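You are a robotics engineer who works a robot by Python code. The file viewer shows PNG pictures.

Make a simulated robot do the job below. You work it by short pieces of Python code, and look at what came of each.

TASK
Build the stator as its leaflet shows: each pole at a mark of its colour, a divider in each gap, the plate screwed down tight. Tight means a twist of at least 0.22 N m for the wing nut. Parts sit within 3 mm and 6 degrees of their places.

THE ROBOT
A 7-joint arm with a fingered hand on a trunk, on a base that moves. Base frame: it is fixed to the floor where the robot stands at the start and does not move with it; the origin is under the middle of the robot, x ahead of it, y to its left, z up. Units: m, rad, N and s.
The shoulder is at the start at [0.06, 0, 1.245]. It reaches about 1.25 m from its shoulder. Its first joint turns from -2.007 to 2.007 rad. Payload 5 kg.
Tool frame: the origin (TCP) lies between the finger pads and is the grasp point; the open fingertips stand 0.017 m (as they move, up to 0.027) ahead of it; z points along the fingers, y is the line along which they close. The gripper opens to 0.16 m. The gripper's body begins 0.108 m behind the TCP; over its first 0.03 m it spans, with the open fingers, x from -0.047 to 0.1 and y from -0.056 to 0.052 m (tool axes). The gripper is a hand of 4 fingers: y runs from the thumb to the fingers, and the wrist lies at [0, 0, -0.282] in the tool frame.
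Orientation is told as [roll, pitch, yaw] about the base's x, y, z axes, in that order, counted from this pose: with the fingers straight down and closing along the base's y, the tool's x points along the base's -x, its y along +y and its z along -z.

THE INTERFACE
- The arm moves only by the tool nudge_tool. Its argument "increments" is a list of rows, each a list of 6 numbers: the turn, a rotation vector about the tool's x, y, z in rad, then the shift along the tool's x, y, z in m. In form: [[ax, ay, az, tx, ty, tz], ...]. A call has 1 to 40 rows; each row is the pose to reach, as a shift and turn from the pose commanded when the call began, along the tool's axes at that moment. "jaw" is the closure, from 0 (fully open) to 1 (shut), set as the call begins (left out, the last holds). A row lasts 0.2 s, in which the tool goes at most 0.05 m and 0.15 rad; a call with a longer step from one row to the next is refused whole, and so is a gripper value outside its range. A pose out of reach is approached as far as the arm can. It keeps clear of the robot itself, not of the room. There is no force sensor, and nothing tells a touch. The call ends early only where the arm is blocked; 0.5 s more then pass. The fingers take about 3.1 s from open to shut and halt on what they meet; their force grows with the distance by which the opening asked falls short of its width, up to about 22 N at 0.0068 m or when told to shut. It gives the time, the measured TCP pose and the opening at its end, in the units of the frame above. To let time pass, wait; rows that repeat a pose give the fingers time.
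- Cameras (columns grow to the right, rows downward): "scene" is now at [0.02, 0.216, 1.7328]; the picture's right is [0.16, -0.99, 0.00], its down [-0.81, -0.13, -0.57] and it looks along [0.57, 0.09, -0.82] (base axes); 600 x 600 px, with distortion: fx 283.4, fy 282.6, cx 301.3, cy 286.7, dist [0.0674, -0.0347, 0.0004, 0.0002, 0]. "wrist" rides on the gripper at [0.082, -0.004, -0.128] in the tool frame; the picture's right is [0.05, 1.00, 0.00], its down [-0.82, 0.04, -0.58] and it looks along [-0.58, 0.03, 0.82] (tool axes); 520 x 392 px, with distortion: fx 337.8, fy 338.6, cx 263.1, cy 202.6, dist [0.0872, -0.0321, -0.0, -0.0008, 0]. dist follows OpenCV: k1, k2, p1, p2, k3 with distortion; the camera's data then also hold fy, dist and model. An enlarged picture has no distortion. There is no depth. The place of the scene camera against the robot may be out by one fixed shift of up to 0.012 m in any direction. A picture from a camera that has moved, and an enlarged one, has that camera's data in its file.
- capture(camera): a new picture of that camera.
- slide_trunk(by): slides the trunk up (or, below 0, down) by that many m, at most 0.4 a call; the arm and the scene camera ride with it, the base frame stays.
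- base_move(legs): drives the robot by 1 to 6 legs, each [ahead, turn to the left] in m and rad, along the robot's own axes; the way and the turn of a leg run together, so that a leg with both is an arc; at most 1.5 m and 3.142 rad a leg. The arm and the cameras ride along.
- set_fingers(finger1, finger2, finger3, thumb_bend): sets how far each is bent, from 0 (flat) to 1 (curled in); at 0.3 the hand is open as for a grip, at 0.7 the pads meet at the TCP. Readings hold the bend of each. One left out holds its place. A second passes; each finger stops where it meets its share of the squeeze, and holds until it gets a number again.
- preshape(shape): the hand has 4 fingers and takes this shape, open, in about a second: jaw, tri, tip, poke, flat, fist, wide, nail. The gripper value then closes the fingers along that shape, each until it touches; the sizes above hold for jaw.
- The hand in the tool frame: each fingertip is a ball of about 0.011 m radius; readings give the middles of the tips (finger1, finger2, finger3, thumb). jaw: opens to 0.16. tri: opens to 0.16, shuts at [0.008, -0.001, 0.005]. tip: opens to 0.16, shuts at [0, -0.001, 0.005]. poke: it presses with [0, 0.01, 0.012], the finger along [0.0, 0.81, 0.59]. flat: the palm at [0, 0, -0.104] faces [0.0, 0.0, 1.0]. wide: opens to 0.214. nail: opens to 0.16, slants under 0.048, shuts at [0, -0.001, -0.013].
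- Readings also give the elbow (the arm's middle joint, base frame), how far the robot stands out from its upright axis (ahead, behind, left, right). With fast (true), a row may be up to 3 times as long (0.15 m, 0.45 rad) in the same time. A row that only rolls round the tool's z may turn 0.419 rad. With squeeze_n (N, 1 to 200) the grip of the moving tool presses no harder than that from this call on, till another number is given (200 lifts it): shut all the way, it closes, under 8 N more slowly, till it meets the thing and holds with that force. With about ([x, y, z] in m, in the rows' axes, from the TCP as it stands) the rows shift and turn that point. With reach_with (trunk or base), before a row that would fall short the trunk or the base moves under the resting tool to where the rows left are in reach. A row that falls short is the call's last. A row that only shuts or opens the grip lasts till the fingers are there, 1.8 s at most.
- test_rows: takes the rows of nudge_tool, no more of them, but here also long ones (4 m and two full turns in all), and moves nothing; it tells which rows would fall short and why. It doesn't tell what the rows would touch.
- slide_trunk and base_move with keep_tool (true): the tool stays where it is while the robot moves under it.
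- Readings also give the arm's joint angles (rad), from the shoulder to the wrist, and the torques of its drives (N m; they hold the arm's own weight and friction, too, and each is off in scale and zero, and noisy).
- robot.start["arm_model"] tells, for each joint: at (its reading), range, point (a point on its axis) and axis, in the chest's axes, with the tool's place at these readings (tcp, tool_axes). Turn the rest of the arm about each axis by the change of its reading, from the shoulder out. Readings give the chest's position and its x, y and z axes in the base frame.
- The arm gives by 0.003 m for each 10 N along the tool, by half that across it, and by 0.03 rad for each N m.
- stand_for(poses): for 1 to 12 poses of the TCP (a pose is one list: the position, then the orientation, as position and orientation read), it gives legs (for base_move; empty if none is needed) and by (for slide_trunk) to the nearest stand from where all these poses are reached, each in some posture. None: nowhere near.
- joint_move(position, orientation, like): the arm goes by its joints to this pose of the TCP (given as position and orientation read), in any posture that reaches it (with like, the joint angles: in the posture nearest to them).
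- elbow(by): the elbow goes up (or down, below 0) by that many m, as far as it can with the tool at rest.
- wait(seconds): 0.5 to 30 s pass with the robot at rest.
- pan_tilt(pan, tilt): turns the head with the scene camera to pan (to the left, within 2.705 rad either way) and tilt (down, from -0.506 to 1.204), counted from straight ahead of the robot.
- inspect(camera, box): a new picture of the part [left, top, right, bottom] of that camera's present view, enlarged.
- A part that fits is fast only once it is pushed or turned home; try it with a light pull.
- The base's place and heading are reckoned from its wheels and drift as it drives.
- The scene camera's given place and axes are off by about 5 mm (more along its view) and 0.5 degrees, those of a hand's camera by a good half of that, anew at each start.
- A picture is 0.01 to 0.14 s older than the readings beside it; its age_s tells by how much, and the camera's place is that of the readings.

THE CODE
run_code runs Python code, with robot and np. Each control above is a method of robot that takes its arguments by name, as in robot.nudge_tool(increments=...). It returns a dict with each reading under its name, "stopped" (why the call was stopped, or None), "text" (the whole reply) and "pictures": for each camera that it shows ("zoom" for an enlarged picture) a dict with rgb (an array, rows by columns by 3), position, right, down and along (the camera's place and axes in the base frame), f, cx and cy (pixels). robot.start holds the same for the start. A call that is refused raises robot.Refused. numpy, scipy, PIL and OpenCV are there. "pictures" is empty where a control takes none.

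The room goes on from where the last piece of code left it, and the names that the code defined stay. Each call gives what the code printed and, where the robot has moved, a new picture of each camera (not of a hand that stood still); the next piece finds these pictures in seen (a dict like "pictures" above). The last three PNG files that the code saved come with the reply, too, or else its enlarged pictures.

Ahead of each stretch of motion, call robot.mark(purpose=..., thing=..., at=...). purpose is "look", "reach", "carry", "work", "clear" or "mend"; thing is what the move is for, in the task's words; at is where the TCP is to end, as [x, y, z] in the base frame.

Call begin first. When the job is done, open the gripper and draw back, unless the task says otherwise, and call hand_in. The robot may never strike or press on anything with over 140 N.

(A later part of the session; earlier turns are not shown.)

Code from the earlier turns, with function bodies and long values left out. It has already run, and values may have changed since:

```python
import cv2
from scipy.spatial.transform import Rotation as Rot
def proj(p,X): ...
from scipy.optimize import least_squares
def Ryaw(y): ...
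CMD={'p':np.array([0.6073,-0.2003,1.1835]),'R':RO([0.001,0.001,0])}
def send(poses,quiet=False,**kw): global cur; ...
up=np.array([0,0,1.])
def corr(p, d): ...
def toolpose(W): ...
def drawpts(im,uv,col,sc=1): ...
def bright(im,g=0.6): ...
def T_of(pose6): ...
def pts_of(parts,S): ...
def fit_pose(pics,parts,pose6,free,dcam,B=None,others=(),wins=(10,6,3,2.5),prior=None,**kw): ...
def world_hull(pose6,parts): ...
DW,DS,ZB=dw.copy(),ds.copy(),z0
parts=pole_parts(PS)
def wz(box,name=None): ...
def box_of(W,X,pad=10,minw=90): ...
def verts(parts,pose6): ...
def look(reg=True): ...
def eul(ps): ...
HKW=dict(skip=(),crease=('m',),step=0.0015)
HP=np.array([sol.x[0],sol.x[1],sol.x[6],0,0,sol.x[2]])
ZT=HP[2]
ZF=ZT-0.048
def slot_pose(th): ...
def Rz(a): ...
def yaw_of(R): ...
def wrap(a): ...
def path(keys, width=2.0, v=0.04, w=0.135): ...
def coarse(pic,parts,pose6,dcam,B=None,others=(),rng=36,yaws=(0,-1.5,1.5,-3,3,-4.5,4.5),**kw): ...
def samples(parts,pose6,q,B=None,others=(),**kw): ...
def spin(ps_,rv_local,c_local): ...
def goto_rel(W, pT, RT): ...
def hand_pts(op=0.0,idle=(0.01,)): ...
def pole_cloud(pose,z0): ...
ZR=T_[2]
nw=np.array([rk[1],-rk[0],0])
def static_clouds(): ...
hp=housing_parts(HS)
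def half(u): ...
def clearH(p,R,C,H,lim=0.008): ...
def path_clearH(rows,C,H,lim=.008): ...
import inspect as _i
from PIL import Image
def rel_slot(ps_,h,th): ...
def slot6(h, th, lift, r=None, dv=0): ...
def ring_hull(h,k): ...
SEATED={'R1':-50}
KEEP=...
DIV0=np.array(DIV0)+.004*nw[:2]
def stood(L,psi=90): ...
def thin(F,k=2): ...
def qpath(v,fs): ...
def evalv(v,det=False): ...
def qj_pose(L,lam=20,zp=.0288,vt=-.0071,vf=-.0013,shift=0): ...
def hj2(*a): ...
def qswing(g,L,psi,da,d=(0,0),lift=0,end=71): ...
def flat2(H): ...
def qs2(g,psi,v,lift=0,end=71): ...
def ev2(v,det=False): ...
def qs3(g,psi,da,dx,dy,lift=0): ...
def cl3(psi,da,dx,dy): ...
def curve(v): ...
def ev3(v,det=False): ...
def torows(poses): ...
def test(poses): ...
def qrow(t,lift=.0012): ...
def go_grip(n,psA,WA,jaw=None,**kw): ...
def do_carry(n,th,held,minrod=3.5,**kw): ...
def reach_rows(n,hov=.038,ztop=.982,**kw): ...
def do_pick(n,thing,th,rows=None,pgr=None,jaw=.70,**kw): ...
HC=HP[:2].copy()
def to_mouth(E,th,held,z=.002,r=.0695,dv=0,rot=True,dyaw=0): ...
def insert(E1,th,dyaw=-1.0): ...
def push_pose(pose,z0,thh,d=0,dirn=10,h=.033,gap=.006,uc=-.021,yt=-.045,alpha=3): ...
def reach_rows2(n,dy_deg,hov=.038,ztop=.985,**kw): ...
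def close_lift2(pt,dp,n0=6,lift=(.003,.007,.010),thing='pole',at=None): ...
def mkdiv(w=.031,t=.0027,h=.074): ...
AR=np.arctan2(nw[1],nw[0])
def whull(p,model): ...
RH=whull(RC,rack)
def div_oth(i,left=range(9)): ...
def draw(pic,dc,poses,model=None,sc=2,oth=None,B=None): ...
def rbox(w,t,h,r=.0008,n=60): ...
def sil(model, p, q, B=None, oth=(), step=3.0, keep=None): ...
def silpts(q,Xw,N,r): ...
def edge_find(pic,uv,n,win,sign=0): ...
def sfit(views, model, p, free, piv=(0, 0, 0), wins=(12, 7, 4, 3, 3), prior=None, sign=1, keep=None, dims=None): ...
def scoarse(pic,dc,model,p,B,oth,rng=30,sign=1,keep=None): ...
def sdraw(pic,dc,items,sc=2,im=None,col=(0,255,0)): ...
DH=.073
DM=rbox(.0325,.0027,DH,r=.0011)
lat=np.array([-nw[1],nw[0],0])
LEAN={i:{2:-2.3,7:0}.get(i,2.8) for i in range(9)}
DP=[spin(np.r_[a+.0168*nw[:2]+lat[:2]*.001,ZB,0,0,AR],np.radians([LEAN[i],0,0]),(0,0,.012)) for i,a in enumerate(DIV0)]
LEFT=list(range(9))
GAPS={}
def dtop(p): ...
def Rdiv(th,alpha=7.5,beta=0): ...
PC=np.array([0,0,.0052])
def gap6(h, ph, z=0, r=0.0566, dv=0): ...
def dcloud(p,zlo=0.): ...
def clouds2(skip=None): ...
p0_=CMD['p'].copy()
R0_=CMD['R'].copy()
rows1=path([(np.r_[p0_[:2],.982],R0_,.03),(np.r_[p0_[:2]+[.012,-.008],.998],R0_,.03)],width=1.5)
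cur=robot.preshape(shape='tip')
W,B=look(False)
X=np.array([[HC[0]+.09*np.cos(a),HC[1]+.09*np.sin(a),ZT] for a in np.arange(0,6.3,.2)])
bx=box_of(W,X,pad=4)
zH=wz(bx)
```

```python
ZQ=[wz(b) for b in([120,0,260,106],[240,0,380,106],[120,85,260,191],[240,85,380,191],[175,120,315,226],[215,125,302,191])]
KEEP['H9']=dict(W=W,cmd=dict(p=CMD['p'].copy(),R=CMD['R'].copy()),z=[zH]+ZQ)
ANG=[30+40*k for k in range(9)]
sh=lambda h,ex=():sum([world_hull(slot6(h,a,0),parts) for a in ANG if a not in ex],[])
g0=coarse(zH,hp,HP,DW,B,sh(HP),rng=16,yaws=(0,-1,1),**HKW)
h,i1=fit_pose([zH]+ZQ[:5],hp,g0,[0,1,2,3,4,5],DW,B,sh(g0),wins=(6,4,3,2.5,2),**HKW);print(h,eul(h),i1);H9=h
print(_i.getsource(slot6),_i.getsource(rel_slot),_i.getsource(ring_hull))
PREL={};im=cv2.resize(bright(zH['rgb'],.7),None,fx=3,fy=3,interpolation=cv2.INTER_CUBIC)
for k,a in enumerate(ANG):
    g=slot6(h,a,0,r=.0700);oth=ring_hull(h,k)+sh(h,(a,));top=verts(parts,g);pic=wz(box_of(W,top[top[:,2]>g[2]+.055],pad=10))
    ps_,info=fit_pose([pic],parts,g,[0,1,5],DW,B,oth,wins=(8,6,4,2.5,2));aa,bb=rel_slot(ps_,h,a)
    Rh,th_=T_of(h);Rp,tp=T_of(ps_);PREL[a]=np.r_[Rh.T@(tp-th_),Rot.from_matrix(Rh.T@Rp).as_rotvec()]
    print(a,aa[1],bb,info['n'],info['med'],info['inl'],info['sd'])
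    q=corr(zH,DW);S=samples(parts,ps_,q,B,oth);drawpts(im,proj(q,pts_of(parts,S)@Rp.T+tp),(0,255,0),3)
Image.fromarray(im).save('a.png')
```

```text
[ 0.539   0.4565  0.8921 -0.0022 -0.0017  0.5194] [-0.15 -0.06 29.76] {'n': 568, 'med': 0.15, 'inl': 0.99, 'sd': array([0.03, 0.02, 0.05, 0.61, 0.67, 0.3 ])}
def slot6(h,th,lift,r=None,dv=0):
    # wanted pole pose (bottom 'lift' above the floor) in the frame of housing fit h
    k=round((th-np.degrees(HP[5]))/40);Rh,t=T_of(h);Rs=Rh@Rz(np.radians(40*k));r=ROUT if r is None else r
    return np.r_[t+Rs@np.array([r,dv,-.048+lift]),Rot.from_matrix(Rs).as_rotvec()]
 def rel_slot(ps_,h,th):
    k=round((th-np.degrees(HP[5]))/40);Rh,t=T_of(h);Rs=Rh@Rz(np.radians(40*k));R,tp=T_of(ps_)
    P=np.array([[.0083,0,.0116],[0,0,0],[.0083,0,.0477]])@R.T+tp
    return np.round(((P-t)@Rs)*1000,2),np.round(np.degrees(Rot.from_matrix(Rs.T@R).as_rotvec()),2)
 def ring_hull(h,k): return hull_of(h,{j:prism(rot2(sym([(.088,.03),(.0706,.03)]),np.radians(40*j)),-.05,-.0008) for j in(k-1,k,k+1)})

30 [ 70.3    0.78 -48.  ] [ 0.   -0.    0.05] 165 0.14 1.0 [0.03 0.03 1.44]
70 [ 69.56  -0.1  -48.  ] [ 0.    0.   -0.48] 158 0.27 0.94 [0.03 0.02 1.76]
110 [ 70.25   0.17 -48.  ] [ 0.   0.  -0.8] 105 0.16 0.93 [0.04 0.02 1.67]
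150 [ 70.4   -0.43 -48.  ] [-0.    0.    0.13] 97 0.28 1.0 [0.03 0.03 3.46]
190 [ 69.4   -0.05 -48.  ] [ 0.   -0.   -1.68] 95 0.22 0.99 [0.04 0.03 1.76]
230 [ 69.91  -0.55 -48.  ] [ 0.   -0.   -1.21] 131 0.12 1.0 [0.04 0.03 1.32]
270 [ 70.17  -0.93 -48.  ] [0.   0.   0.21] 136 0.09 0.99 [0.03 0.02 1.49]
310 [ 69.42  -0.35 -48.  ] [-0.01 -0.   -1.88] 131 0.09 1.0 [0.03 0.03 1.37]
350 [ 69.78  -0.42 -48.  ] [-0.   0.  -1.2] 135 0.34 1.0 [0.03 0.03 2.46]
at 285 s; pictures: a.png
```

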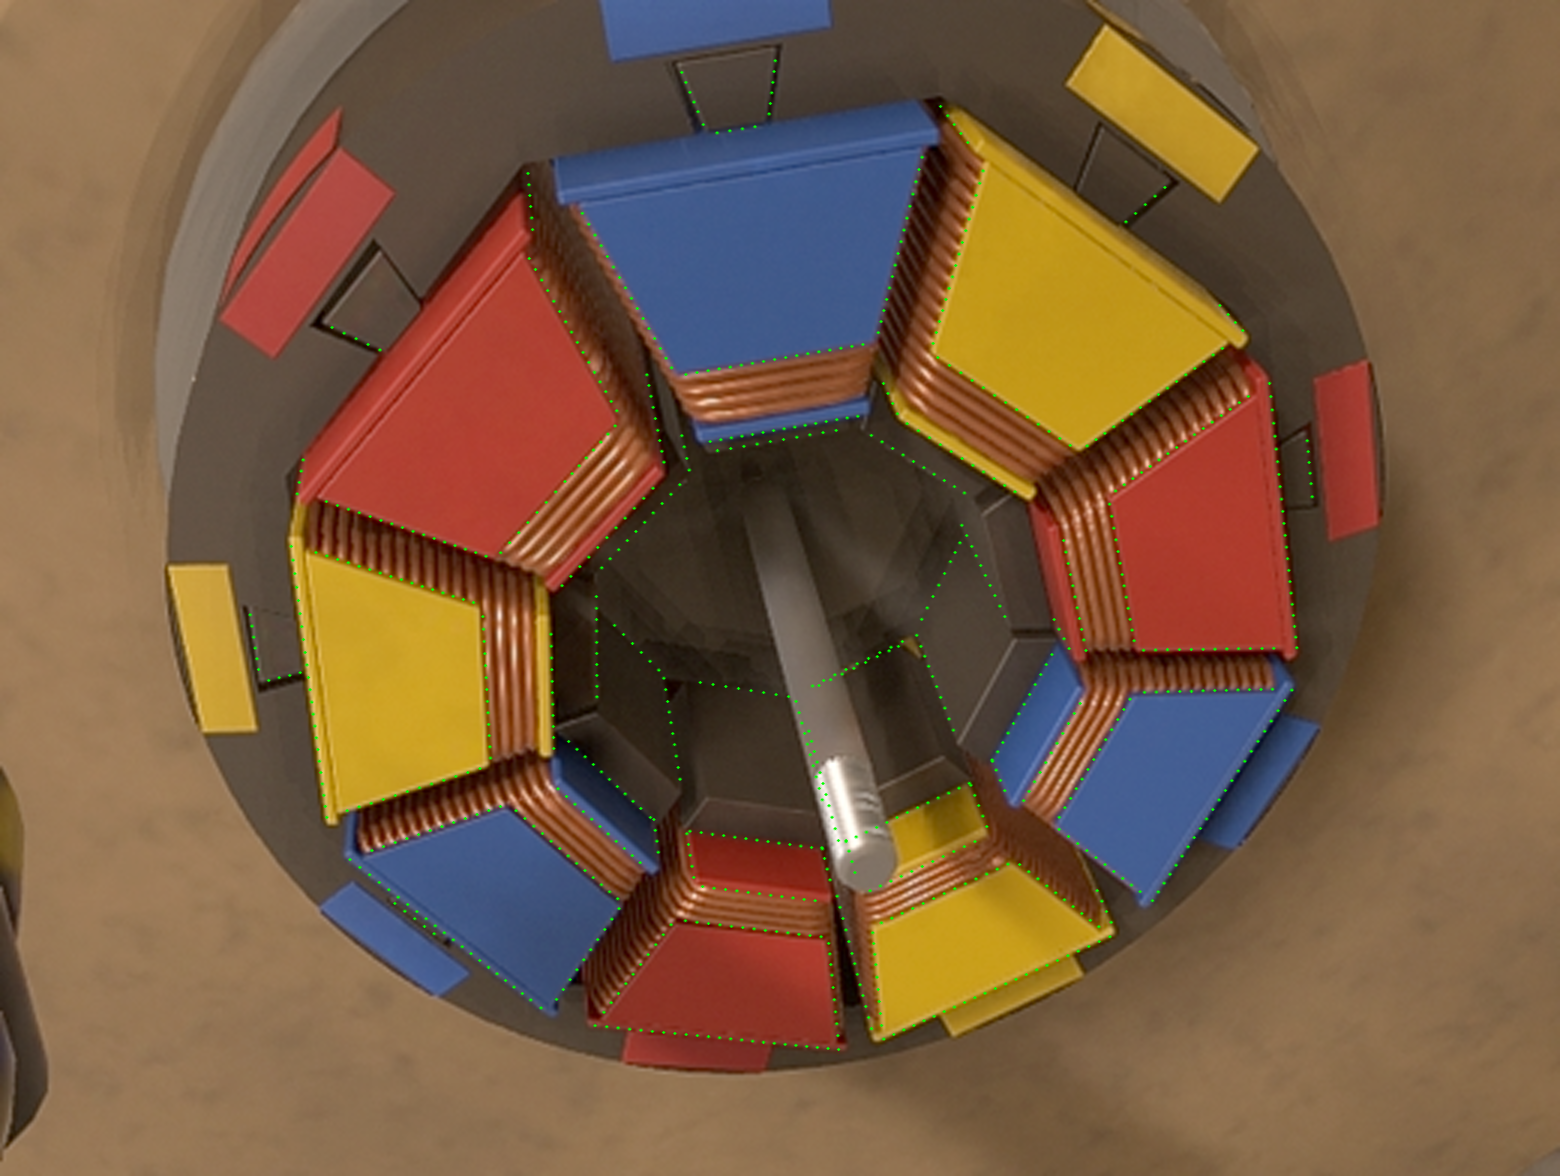

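```python
def gap_geo(ph,rel=None):
    rel=rel or PREL;a,b=(ph-20-30)%360+30,(ph+20-30)%360+30;G=Rz(np.radians(ph-30));out=[]
    for k,s_ in((a,1),(b,-1)):
        R,t=T_of(rel[k]);P=np.array([[-.0018,s_*.0223,.0598],[-.0018,s_*.0218,.0598],[-.0308,s_*.0114,.0598],[-.0326,s_*.0111,.0598],[-.0326,s_*.0123,.0477]]);out.append(((P@R.T+t)@G)*1000)
    return np.array(out)
GDV={}
for ph in range(10,360,40):
    g=gap_geo(ph);w_=g[1,:,1]-g[0,:,1];m=g[:,:,1].mean(0);GDV[ph]=((m[0]+m[2])/2,np.degrees((m[0]-m[2])/31))
    print(ph,'width',np.round(w_,1),'mid',np.round(m,1),'r',np.round(g[:,:,0].mean(0),1))
def hover_div(i,th=np.degrees(AR),hov=.022,alpha=7.5):
    R=Rdiv(th,alpha);s_=1 if abs(wrap(np.radians(th)-AR))<1.5 else -1
    return dtop(DP[i])+up*hov+lat*s_*.0012-R@PC,R
ph_,Rh_=hover_div(0);p0_=CMD['p'].copy();R0_=CMD['R'].copy();dy=wrap(yaw_of(Rh_)-yaw_of(R0_));print(np.degrees(dy))
rows=path([(np.r_[p0_[:2]+(ph_-p0_)[:2]*.45,1.0],Rz(dy*.5-dy)@Rh_,.04),(np.r_[p0_[:2]+(ph_-p0_)[:2]*.9,.965],Rz(dy*.95-dy)@Rh_,.04),(ph_+up*.008,Rh_,.03),(ph_,Rh_,.012)],width=2,w=.145)
print(len(rows),path_clearH(rows[:8],clouds2(),hand_pts(.16),.02),path_clearH(rows[8:],clouds2(),hand_pts(.007,(.01,.08)),.02),test(rows))
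```

```text
10 width [6.  7.  6.  5.3 3.1] mid [0.2 0.2 0.5 0.5 0.5] r [71.8 71.6 40.8 39.  39.4]
50 width [3.8 4.7 4.7 4.1 1.8] mid [0.2 0.2 0.3 0.3 0.3] r [71.7 71.5 40.7 38.9 39.3]
90 width [4.9 5.8 5.7 5.1 2.8] mid [0.1 0.1 0.4 0.4 0.4] r [71.5 71.4 40.5 38.8 39.2]
130 width [4.5 5.4 4.7 4.  1.7] mid [-0.1 -0.1  0.   0.1  0.1] r [72.3 72.1 41.3 39.5 39.9]
170 width [4.8 5.8 6.5 5.9 3.6] mid [-0.5 -0.5 -0.1 -0.  -0. ] r [71.2 71.  40.2 38.4 38.8]
210 width [4.1 5.  4.5 3.8 1.6] mid [-0.3 -0.3  0.4  0.5  0.5] r [71.6 71.4 40.6 38.8 39.2]
250 width [4.6 5.5 4.4 3.7 1.5] mid [-0.7 -0.7 -0.4 -0.4 -0.4] r [72.1 71.9 41.1 39.3 39.7]
290 width [4.9 5.9 6.7 6.1 3.8] mid [-0.8 -0.8 -0.4 -0.3 -0.3] r [71.  70.9 40.1 38.3 38.7]
330 width [4.5 5.4 4.8 4.1 1.8] mid [-0.5 -0.5  0.4  0.4  0.4] r [71.5 71.3 40.5 38.7 39.1]
-130.88319559545374
19 {} {'f2/D1': (14.5, 10)} every row is in reach
at 285 s; pictures: scene, wrist
```

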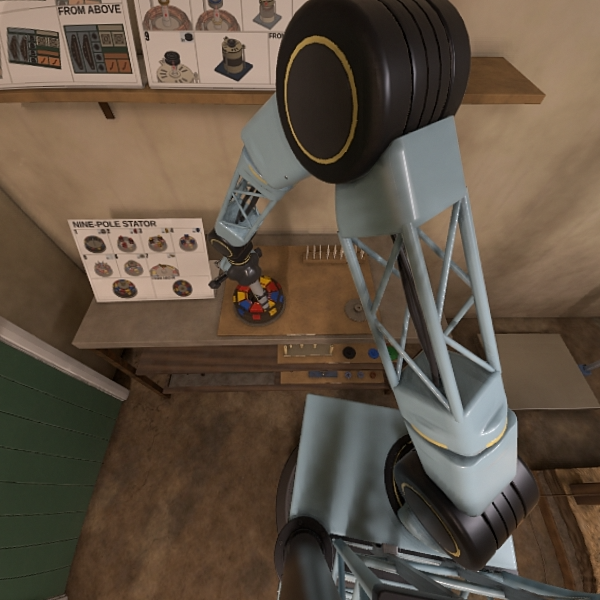

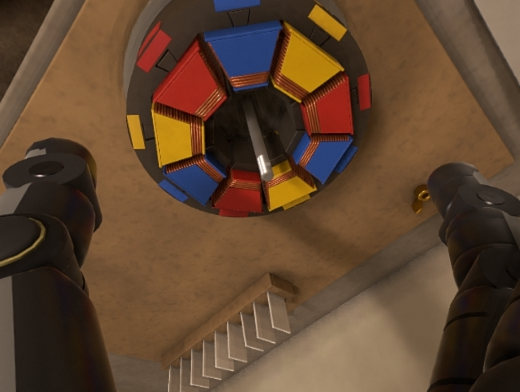

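```python
send(rows,jaw=.955,squeeze_n=8);print(cur['fingertips'])
W,B=look();zA=wz([205,90,325,181]);zB=wz([130,90,400,294])
g=DP[0];KEEP['D0hover']=dict(W=W,cmd=dict(p=CMD['p'].copy(),R=CMD['R'].copy()),z=[zA,zB],tips=cur['fingertips'])
Image.fromarray(sdraw(zA,DW,[(DM,DP[i],None,RH) for i in(0,)])).save('a.png');Image.fromarray(sdraw(zB,DW,[(DM,DP[i],None,RH) for i in(0,1,2)],sc=3)).save('b.png')
```

```text
t 289.7 stop None pos [0.7876, 0.3174, 0.9334] ori [   7.56   -0.06 -169.6 ] open 0.0085 
 meas-cmd mm [ 1.2 -2.1 -0. ] rot deg [-0.07  0.05  0.17] 
 tips [0.0003, 0.0135, 0.0062] [-0.0006, -0.0174, 0.0041] q [-0.661, 0.995, -0.346, 1.351, 0.213, 0.873, 1.71] tau [-0.51, -46.44, -5.0, -12.06, -0.52, 0.12, 0.03] elbow [0.4175, 0.2601, 1.4851] chest z 1.2455
[[0.0299, 0.1219, -0.0129], [0.0003, 0.0135, 0.0062], [-0.0301, 0.123, -0.0138], [-0.0006, -0.0174, 0.0041]]
at 290 s; pictures: scene, wrist, a.png, b.png
```

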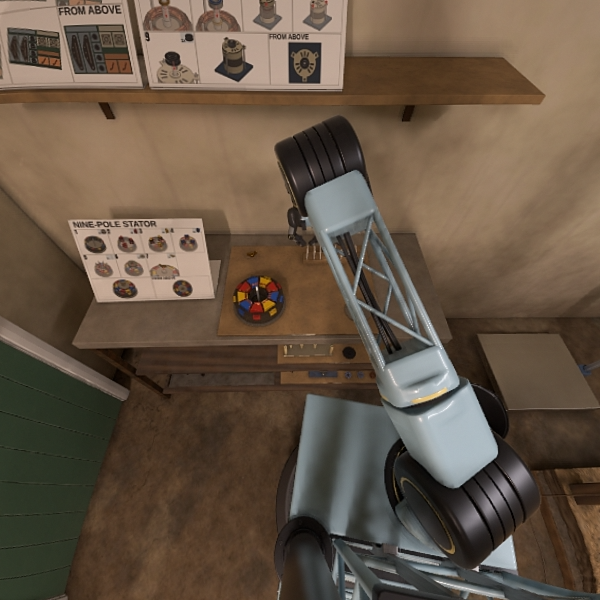

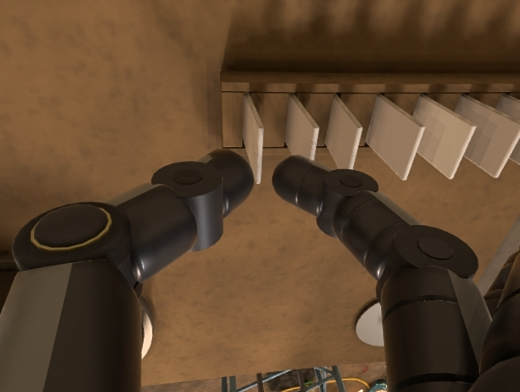

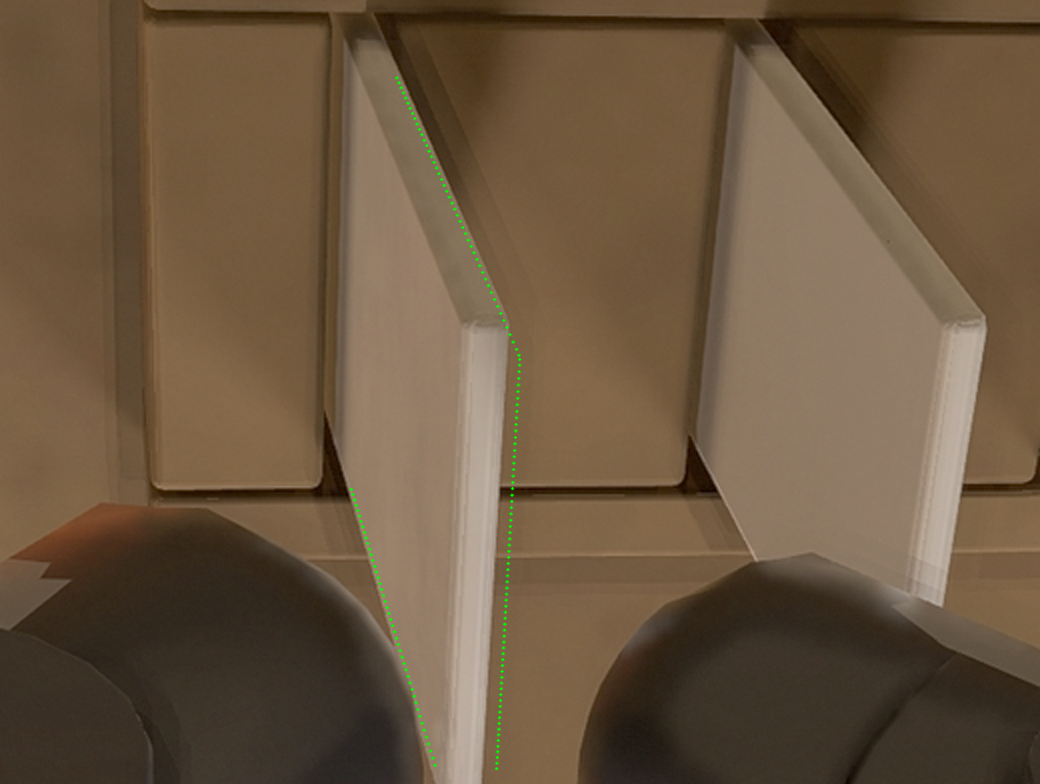

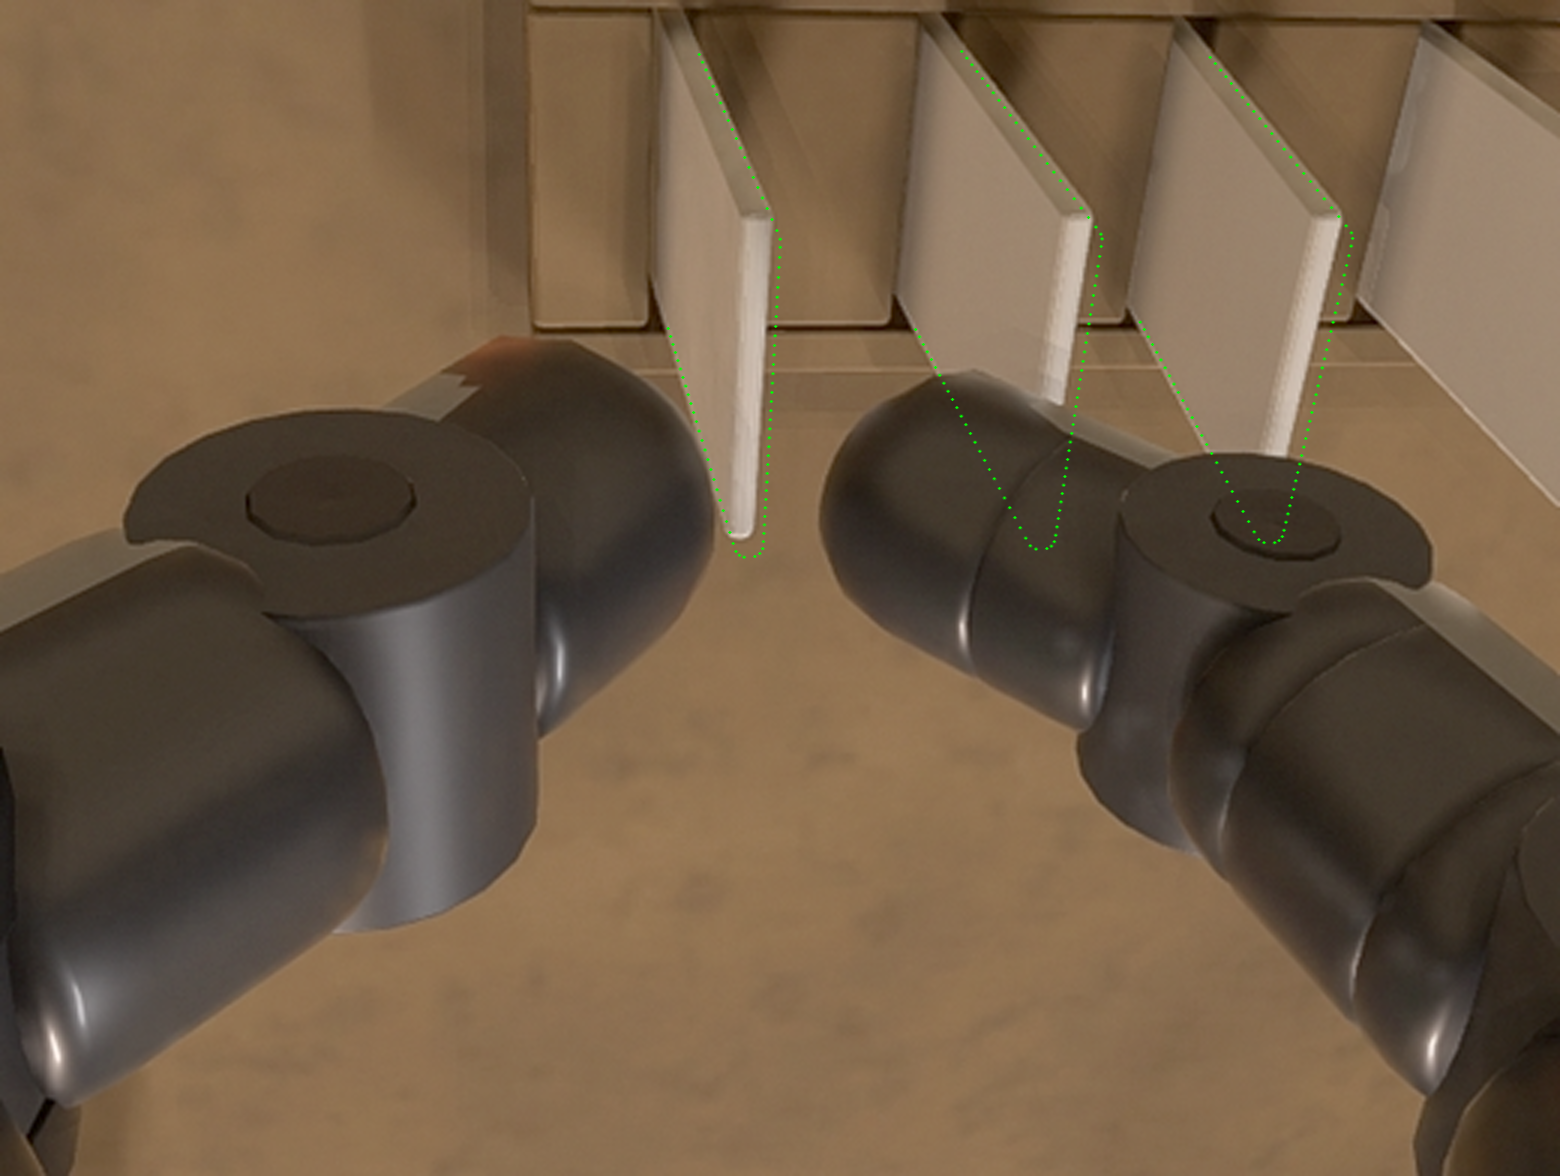

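```python
zC=wz([340,85,470,183]);zT=wz([205,120,335,218])
def ball_fit(pic,W,c0,r,side):
    # outline of a fingertip's inner end; gives its y in the tool frame
    p_,R_=toolpose(W);q=corr(pic,DW);a=np.radians(np.linspace(-50,40,31));N=np.c_[-side*np.cos(a),np.sin(a)];c=np.array(c0,float)
    for win in(14,7,4):
        X=np.tile(p_+R_@c,(len(a),1));u=silpts(q,X,N,r);uv,ok,w=edge_find(pic,u,N,win,0)
        f=lambda y:((silpts(q,np.tile(p_+R_@(c+[0,y[0],y[1]]),(len(a),1)),N,r)-uv)*N).sum(1)[ok]
        s=least_squares(f,[0,0],loss='cauchy',x_scale=.001);c=c+[0,s.x[0],s.x[1]]
    return c,round(float(np.median(np.abs(s.fun))),2)
t=np.array(cur['fingertips']);print(ball_fit(zT,W,t[1]*[0,1,1],.011,1),ball_fit(zT,W,t[3]*[0,1,1],.013,-1))
F={}
for i in range(5):
    vs=[(z,DW,B,div_oth(i)) for z in ((zA,zB,zT) if i<2 else (zB,zC))];vs=[v for v in vs if len(sil(DM,DP[i],corr(v[0],DW),B,div_oth(i))[0])>20]
    if i==0: vs=[(z,DW,B[:, :]*[1,1,1,.9],div_oth(i)) for z in (zA,zB,zT)]
    g=DP[i].copy();g[:3]+=nw*.0015+lat*.0007
    p,info=sfit(vs,DM,g,(0,1,2,3,5),piv=(0,0,DH),wins=(14,8,4,3,3));F[i]=p;d=dtop(p)-dtop(DP[0])
    print(i,np.round(dtop(p),4),'lat',round(d@lat*1000,2),'along',round(d@nw*1000,1),eul(p),info['n'],info['med'],info['sd'])
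Image.fromarray(sdraw(zB,DW,[(DM,F[i],B,RH) for i in(0,1,2)],sc=3)).save('b.png')
```

```text
(array([0.    , 0.014 , 0.0065]), 0.39) (array([ 0.    , -0.0186,  0.0038]), 0.63)
0 [0.7892 0.3191 0.9073] lat 0.97 along 2.6 [2.73 0.02 9.89] 373 0.09 [0.22 0.08 0.38 0.74 1.1 ]
1 [0.7943 0.2924 0.9084] lat -26.16 along 2.9 [2.62 0.02 9.92] 236 0.08 [0.31 0.24 0.67 1.31 2.9 ]
2 [0.7982 0.271  0.9089] lat -47.99 along 3.0 [-2.32 -0.01  9.9 ] 172 0.05 [0.34 0.33 0.78 2.1  2.52]
3 [0.8038 0.2384 0.9082] lat -81.02 along 2.7 [3.01 0.02 9.94] 249 0.11 [0.13 0.19 0.24 1.73 2.12]
4 [0.8085 0.2116 0.9083] lat -108.23 along 2.6 [2.87 0.02 9.91] 152 0.06 [0.19 0.31 0.31 3.56 3.61]
at 290 s; pictures: b.png
```

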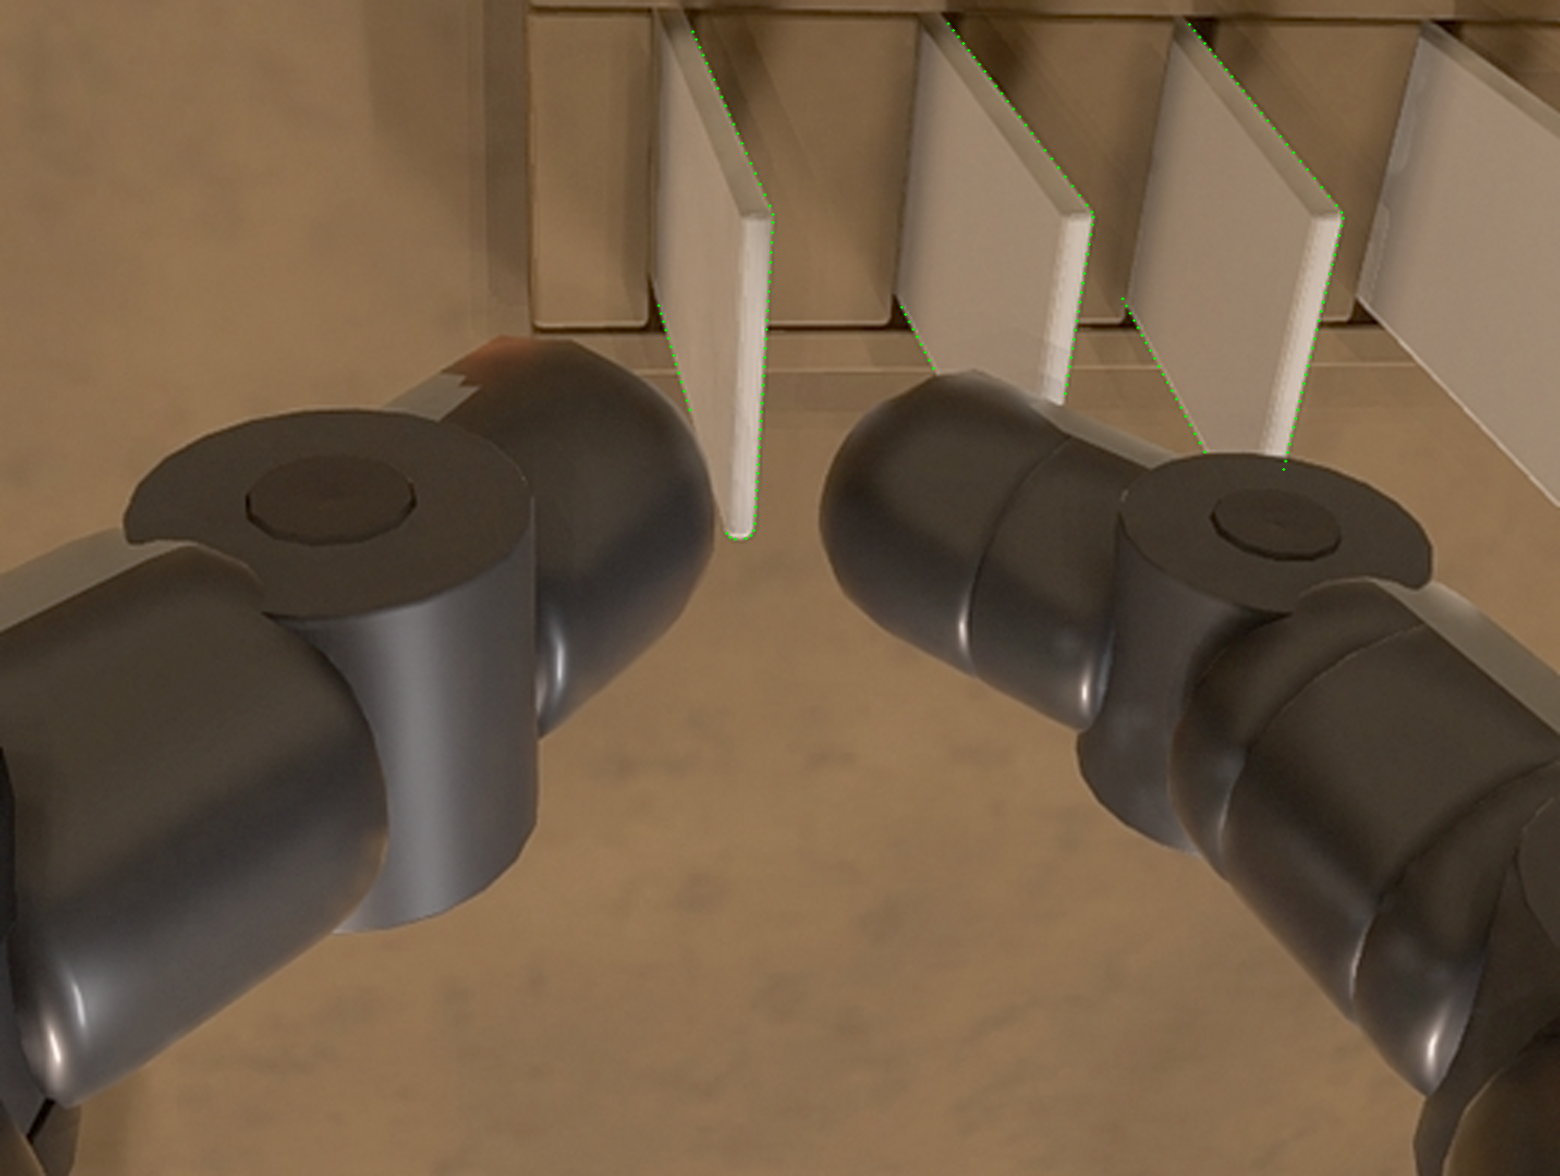

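```python
res=[]
for i in range(9):
    pic=KEEP['sceneRack']['z'][1 if i<5 else 2];g=DP[i].copy();g[2]=.905-DH
    m=rbox(.0333,.0027,DH,r=.0011);g=scoarse(pic,DS,m,g,None,RH,rng=16);q=corr(pic,DS);d=dtop(g)-q['position'];g[:3]+=d*(.905-dtop(g)[2])/d[2]
    p,info=sfit([(pic,DS,None,RH)],m,g,(0,1,3),piv=(0,0,DH),wins=(6,4,3,3),dims=(lambda y:rbox(.0333+y[0],.0027+y[1],DH,r=.0011),2));res.append(dtop(p))
    print(i,np.round(dtop(p),4),round((dtop(p)-res[0])@lat*1000,2),eul(p),info['n'],info['med'],info['x'][-2:],info['sd'][-2:])
print(ZR-ZB)
```

```text
0 [0.7849 0.3148 0.905 ] 0.0 [ 2.86  0.   10.24] 75 0.15 [0.19 0.22] [1.2  0.15]
1 [0.7899 0.2871 0.905 ] -28.14 [ 2.83  0.   10.24] 79 0.15 [0.08 0.2 ] [0.92 0.15]
2 [0.7939 0.2647 0.905 ] -50.93 [-2.21  0.   10.24] 73 0.15 [0.   0.23] [1.66 0.15]
3 [0.8001 0.2315 0.905 ] -84.66 [ 2.98  0.   10.24] 82 0.15 [-0.51  0.28] [0.68 0.16]
4 [0.8051 0.2039 0.905 ] -112.77 [ 2.93  0.   10.24] 85 0.13 [-0.47  0.29] [0.61 0.17]
5 [0.81   0.1763 0.905 ] -140.76 [ 2.71  0.   10.24] 84 0.13 [-0.66  0.34] [0.58 0.18]
6 [0.815  0.1487 0.905 ] -168.85 [ 2.63  0.   10.24] 81 0.11 [-0.6   0.37] [0.63 0.22]
7 [0.8196 0.1236 0.905 ] -194.31 [ 0.09  0.   10.24] 87 0.13 [-0.28  0.26] [0.54 0.18]
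8 [0.8251 0.0931 0.905 ] -225.36 [ 2.75  0.   10.24] 91 0.08 [-0.6  0.4] [0.49 0.2 ]
0.024237884737917215
at 290 s; pictures: none, as the robot has not moved
```

```python
q=corr(zB,DW)
for r_ in(.0006,.0009,.0012):
  for i in (0,3):
    vs=[(z,DW,B*[1,1,1,.9],div_oth(i)) for z in ((zA,zB,zT) if i<2 else (zB,zC))]
    g=F[i].copy();d=dtop(g)-q['position'];g[:3]+=d*(.9043-dtop(g)[2])/d[2]
    p,info=sfit(vs,rbox(.033,.003,DH,r=r_),g,(0,1,3,5),piv=(0,0,DH),wins=(8,4,3,3),dims=(lambda y:rbox(.033+y[0],.003+y[1],DH,r=r_),2))
    print(r_,i,np.round(dtop(p),4),eul(p),info['n'],info['med'],info['inl'],info['x'][-2:],info['sd'][-2:])
Image.fromarray(zT['rgb']).resize((1560,1176),Image.LANCZOS).save('a.png')
```

```text
0.0006 0 [0.7878 0.3185 0.9043] [2.69 0.02 9.9 ] 354 0.08 0.99 [-0.55 -0.31] [0.13 0.05]
0.0006 3 [0.8024 0.2357 0.9043] [2.94 0.01 9.98] 227 0.07 1.0 [-0.31 -0.24] [0.14 0.17]
0.0009 0 [0.7878 0.3184 0.9043] [2.69 0.02 9.9 ] 366 0.08 1.0 [-0.19 -0.25] [0.11 0.05]
0.0009 3 [0.8024 0.2357 0.9043] [2.95 0.01 9.98] 232 0.07 1.0 [-0.11 -0.03] [0.12 0.15]
0.0012 0 [0.7877 0.3184 0.9043] [2.69 0.02 9.91] 369 0.07 1.0 [ 0.16 -0.19] [0.1  0.04]
0.0012 3 [0.8023 0.2356 0.9043] [2.94 0.01 9.98] 230 0.07 1.0 [0.13 0.15] [0.11 0.13]
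at 290 s; pictures: a.png
```

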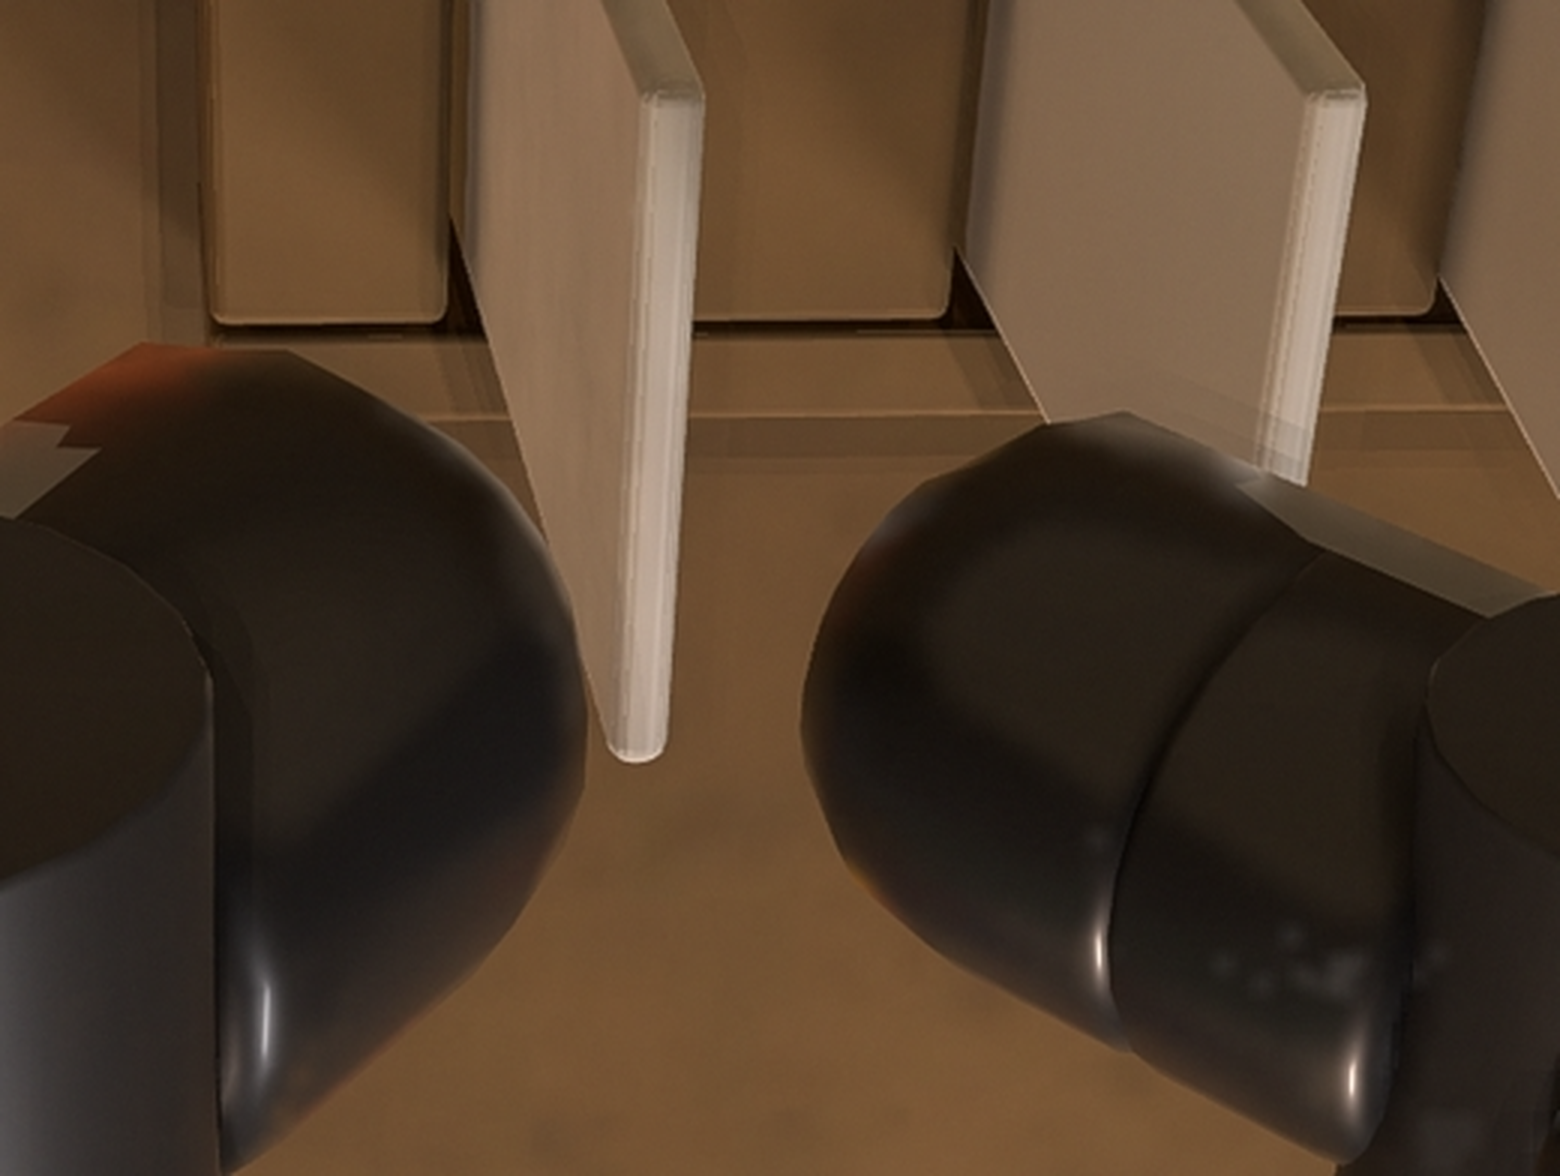

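```python
DH=.071;DM=rbox(.033,.0029,DH,r=.001)
DP=[spin(np.r_[np.array([.7872,.3190])-lat[:2]*(.028*i-.0028)+0,ZB,0,0,AR-.002],np.radians([LEAN[i],0,0]),(0,0,.012)) for i in range(9)]
def see_div(i,name='o.png'):
    W,B=look();B=B*[1,1,1,.93];oth=div_oth(i,LEFT);g=DP[i].copy();R,t=T_of(g)
    X=np.array([[x,y,z] for x in(-.017,.017) for y in(-.004,.004) for z in(.024,DH)])@R.T+t;z1=wz(box_of(W,X,pad=10,minw=110));zT=wz([205,120,335,218])
    p=scoarse(z1,DW,DM,g,B,oth,rng=30);q=corr(z1,DW);d=dtop(p)-q['position'];p[:3]+=d*(dtop(g)[2]-dtop(p)[2])/d[2]
    p,_=sfit([(z1,DW,B,oth)],DM,p,(0,1,3),piv=(0,0,DH),wins=(12,7))
    p,info=sfit([(z1,DW,B,oth),(zT,DW,B,oth)],DM,p,(0,1,2,3,5),piv=(0,0,DH),wins=(6,4,3,3),prior=[1,1,.0006,1,.01])
    t_=np.array(cur['fingertips']);f,e1=ball_fit(zT,W,[0,t_[1,1],.0063],.011,1);th,e2=ball_fit(zT,W,[0,t_[3,1],.004],.013,-1)
    im=sdraw(z1,DW,[(DM,p,B,oth)]);nb=None
    p_,R_=toolpose(W);loc=lambda c:np.round(np.array([(p_+R_@c-dtop(p))@a for a in(nw,lat,up)])*1000,1)
    print('D%d top'%i,np.round(dtop(p),4),'vs model',np.round(np.array([(dtop(p)-dtop(g))@a for a in(nw,lat,up)])*1000,1),eul(p),info['n'],info['med'],info['inl'],'| finger',np.round(f*1000,1),loc(f),'thumb',np.round(th*1000,1),loc(th),e1,e2)
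    Image.fromarray(im).save(name);return dict(W=W,B=B,p=p,f=f,t=th,z=z1)
def pinch_rows(E,d=.0068,lean=2.0,gap=.0007,alpha=7.5):
    p=E['p'];T=dtop(p);R=Rdiv(eul(p)[2],alpha);l0=eul(p)[0];f=E['f']*[0,1,0]+[0,0,.0063]
    a=T-lat*(.00145+gap+.011)+up*.001-R@f                                # finger beside the top edge
    b=T+lat*(np.radians(l0+lean)*.059-np.radians(lean)*d)-up*d-R@np.array([0,-.0003,.0052])   # pinch on the leaning plate
    pa,Rg=goto_rel(E['W'],a,R);pb,_=goto_rel(E['W'],b,R);p0_=CMD['p'];s=pa-p0_
    print('to edge',np.round(s*1000,1),'slant',np.round((pb-pa)@lat*1000,1),np.round((pb-pa)[2]*1000,1))
    return [(p0_+s*[.8,.8,.35],Rg),(p0_+s*[1,1,.75],Rg),(pa,Rg),(pa*.4+pb*.6,Rg),(pb,Rg)]
Ed=see_div(0);rows=pinch_rows(Ed)
```

```text
D0 top [0.7873 0.3183 0.9035] vs model [ 0.  -0.6 -0.8] [2.59 0.01 9.99] 269 0.1 0.99 | finger [ 0.  14.   6.6] [  0.6 -14.   24.1] thumb [  0.  -18.5   3.5] [ 0.5 18.5 22.9] 0.4 0.28
to edge [ -0.6   0.7 -23.3] slant 3.4 -7.0
at 290 s; pictures: o.png
```

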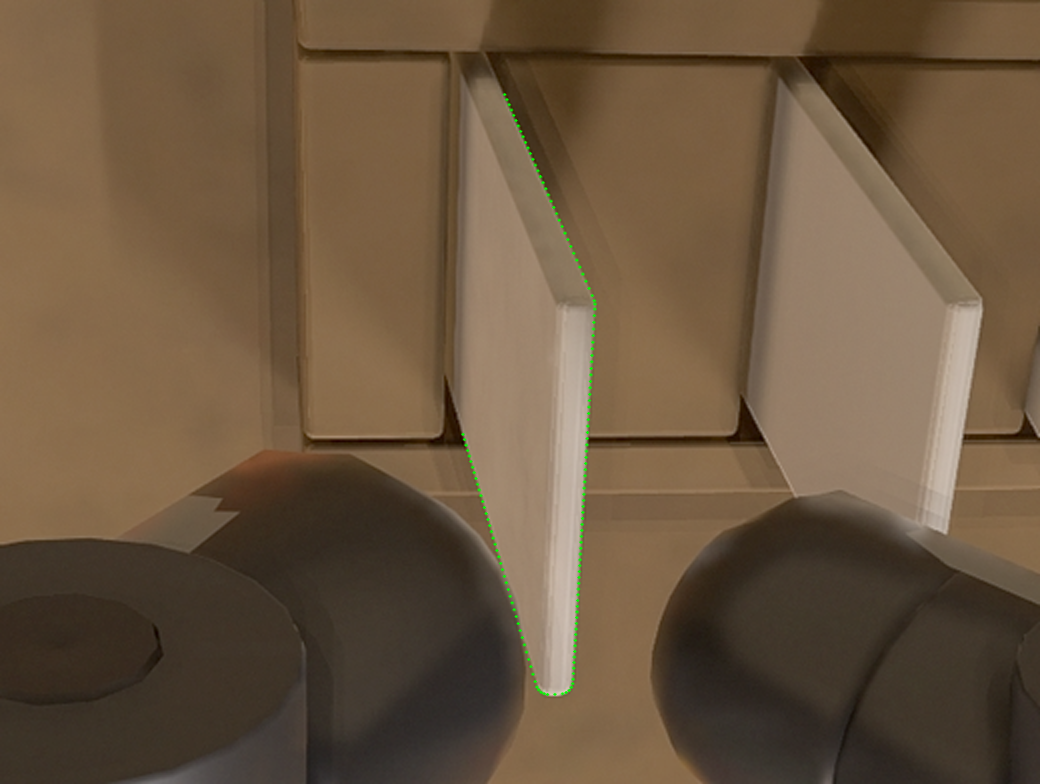

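```python
print(test(rows));send(rows);print(cur['fingertips'])
def see_low(i,name='o.png',lean=0):
    W,B=look();B=B*[1,1,1,.93];oth=div_oth(i,LEFT);g=spin(Ed['p'],np.radians([lean-eul(Ed['p'])[0],0,0]),(0,0,.012));R,t=T_of(g)
    z1=wz([195,85,345,198]);z2=wz([205,140,335,238])
    p=scoarse(z1,DW,DM,g,B,oth,rng=16)
    p,info=sfit([(z1,DW,B,oth),(z2,DW,B,oth)],DM,p,(0,1,2,3,5),piv=(0,0,DH),wins=(12,8,6,4,3,3),prior=[1,1,.001,1,.01])
    t_=np.array(cur['fingertips']);p_,R_=toolpose(W);loc=lambda c:np.round(np.array([(p_+R_@c-dtop(p))@a for a in(nw,lat,up)])*1000,1)
    print('top',np.round(dtop(p),4),eul(p),info['n'],info['med'],info['inl'],'finger',loc(t_[1]),'thumb',loc(t_[3]))
    Image.fromarray(sdraw(z1,DW,[(DM,p,B,oth)])).save(name);return dict(W=W,B=B,p=p)
El=see_low(0)
```

```text
every row is in reach
t 291.1 stop None pos [0.7846, 0.3221, 0.9019] ori [   7.56    0.   -170.11] open 0.0085 
 meas-cmd mm [-0.5 -1.4 -1.2] rot deg [-0.   -0.07  0.  ] 
 tips [0.0003, 0.0135, 0.0062] [-0.0006, -0.0174, 0.0041] q [-0.665, 1.037, -0.34, 1.344, 0.223, 0.841, 1.726] tau [0.98, -46.97, -4.9, -11.68, -0.38, -0.04, 0.04] elbow [0.4227, 0.2684, 1.463] chest z 1.2455
[[0.0299, 0.1219, -0.0129], [0.0003, 0.0135, 0.0062], [-0.0301, 0.123, -0.0138], [-0.0006, -0.0174, 0.0041]]
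top [0.7862 0.3212 0.9022] [-1.89  0.01 10.15] 265 0.12 0.98 finger [ -0.3 -12.7  -5.7] thumb [-1.  18.2 -7.7]
at 291 s; pictures: scene, wrist, o.png
```

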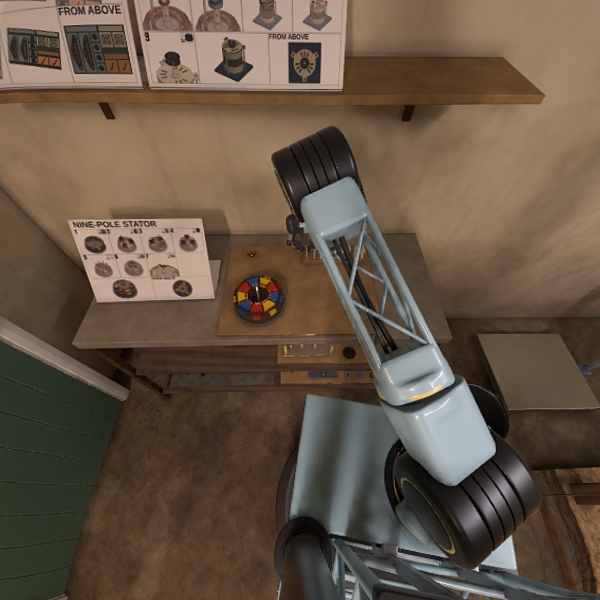

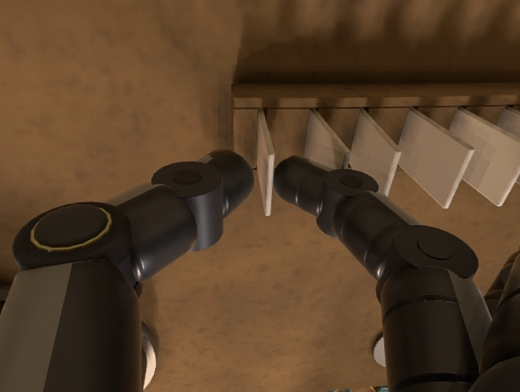

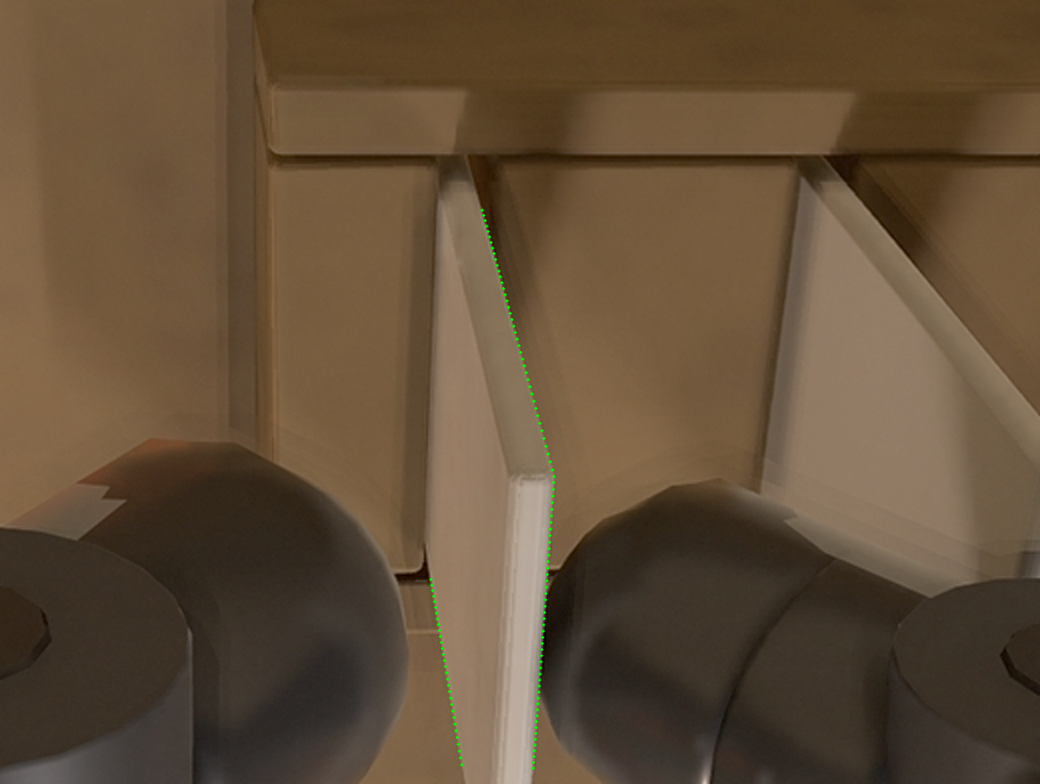

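```python
pg=CMD['p'].copy();Rg=CMD['R'].copy()
send([(pg,Rg)]*3,jaw=1.0,squeeze_n=8,quiet=True);print(cur['time_s'],cur['fingertips'],cur['opening'])
robot.mark(purpose='carry',thing='divider',at=[float(v) for v in gap6(HP,10,z=.064)[:3]+up*.068])
send([(pg+up*d,Rg) for d in(.004,.012,.024,.034,.038)]);print(cur['fingertips'])
W,B=look();z1=wz([195,85,345,198]);z2=wz([205,140,335,238]);Image.fromarray(np.hstack([z1['rgb'],z2['rgb']])).resize((1872,706),Image.LANCZOS).save('a.png')
```

```text
292.5 [[0.0302, 0.1128, -0.005], [-0.0003, 0.0088, 0.0055], [-0.0298, 0.1108, -0.0038], [0.0004, -0.0122, 0.0037]] 0.0005
t 294.0 stop None pos [0.7847, 0.323, 0.9422] ori [   7.56    0.   -170.11] open 0.0 
 meas-cmd mm [-0.4 -0.5  1.1] rot deg [-0.   -0.07  0.  ] 
 tips [-0.0003, 0.0088, 0.0055] [-0.0002, -0.0124, 0.0037] q [-0.672, 0.984, -0.351, 1.354, 0.215, 0.883, 1.724] tau [-0.51, -45.71, -5.01, -12.13, -0.31, 0.07, -0.01] elbow [0.4107, 0.2607, 1.4915] chest z 1.2455
[[0.0299, 0.1014, 0.0026], [-0.0003, 0.0088, 0.0055], [-0.0307, 0.0937, 0.0038], [-0.0002, -0.0124, 0.0037]]
at 294 s; pictures: scene, wrist, a.png
```

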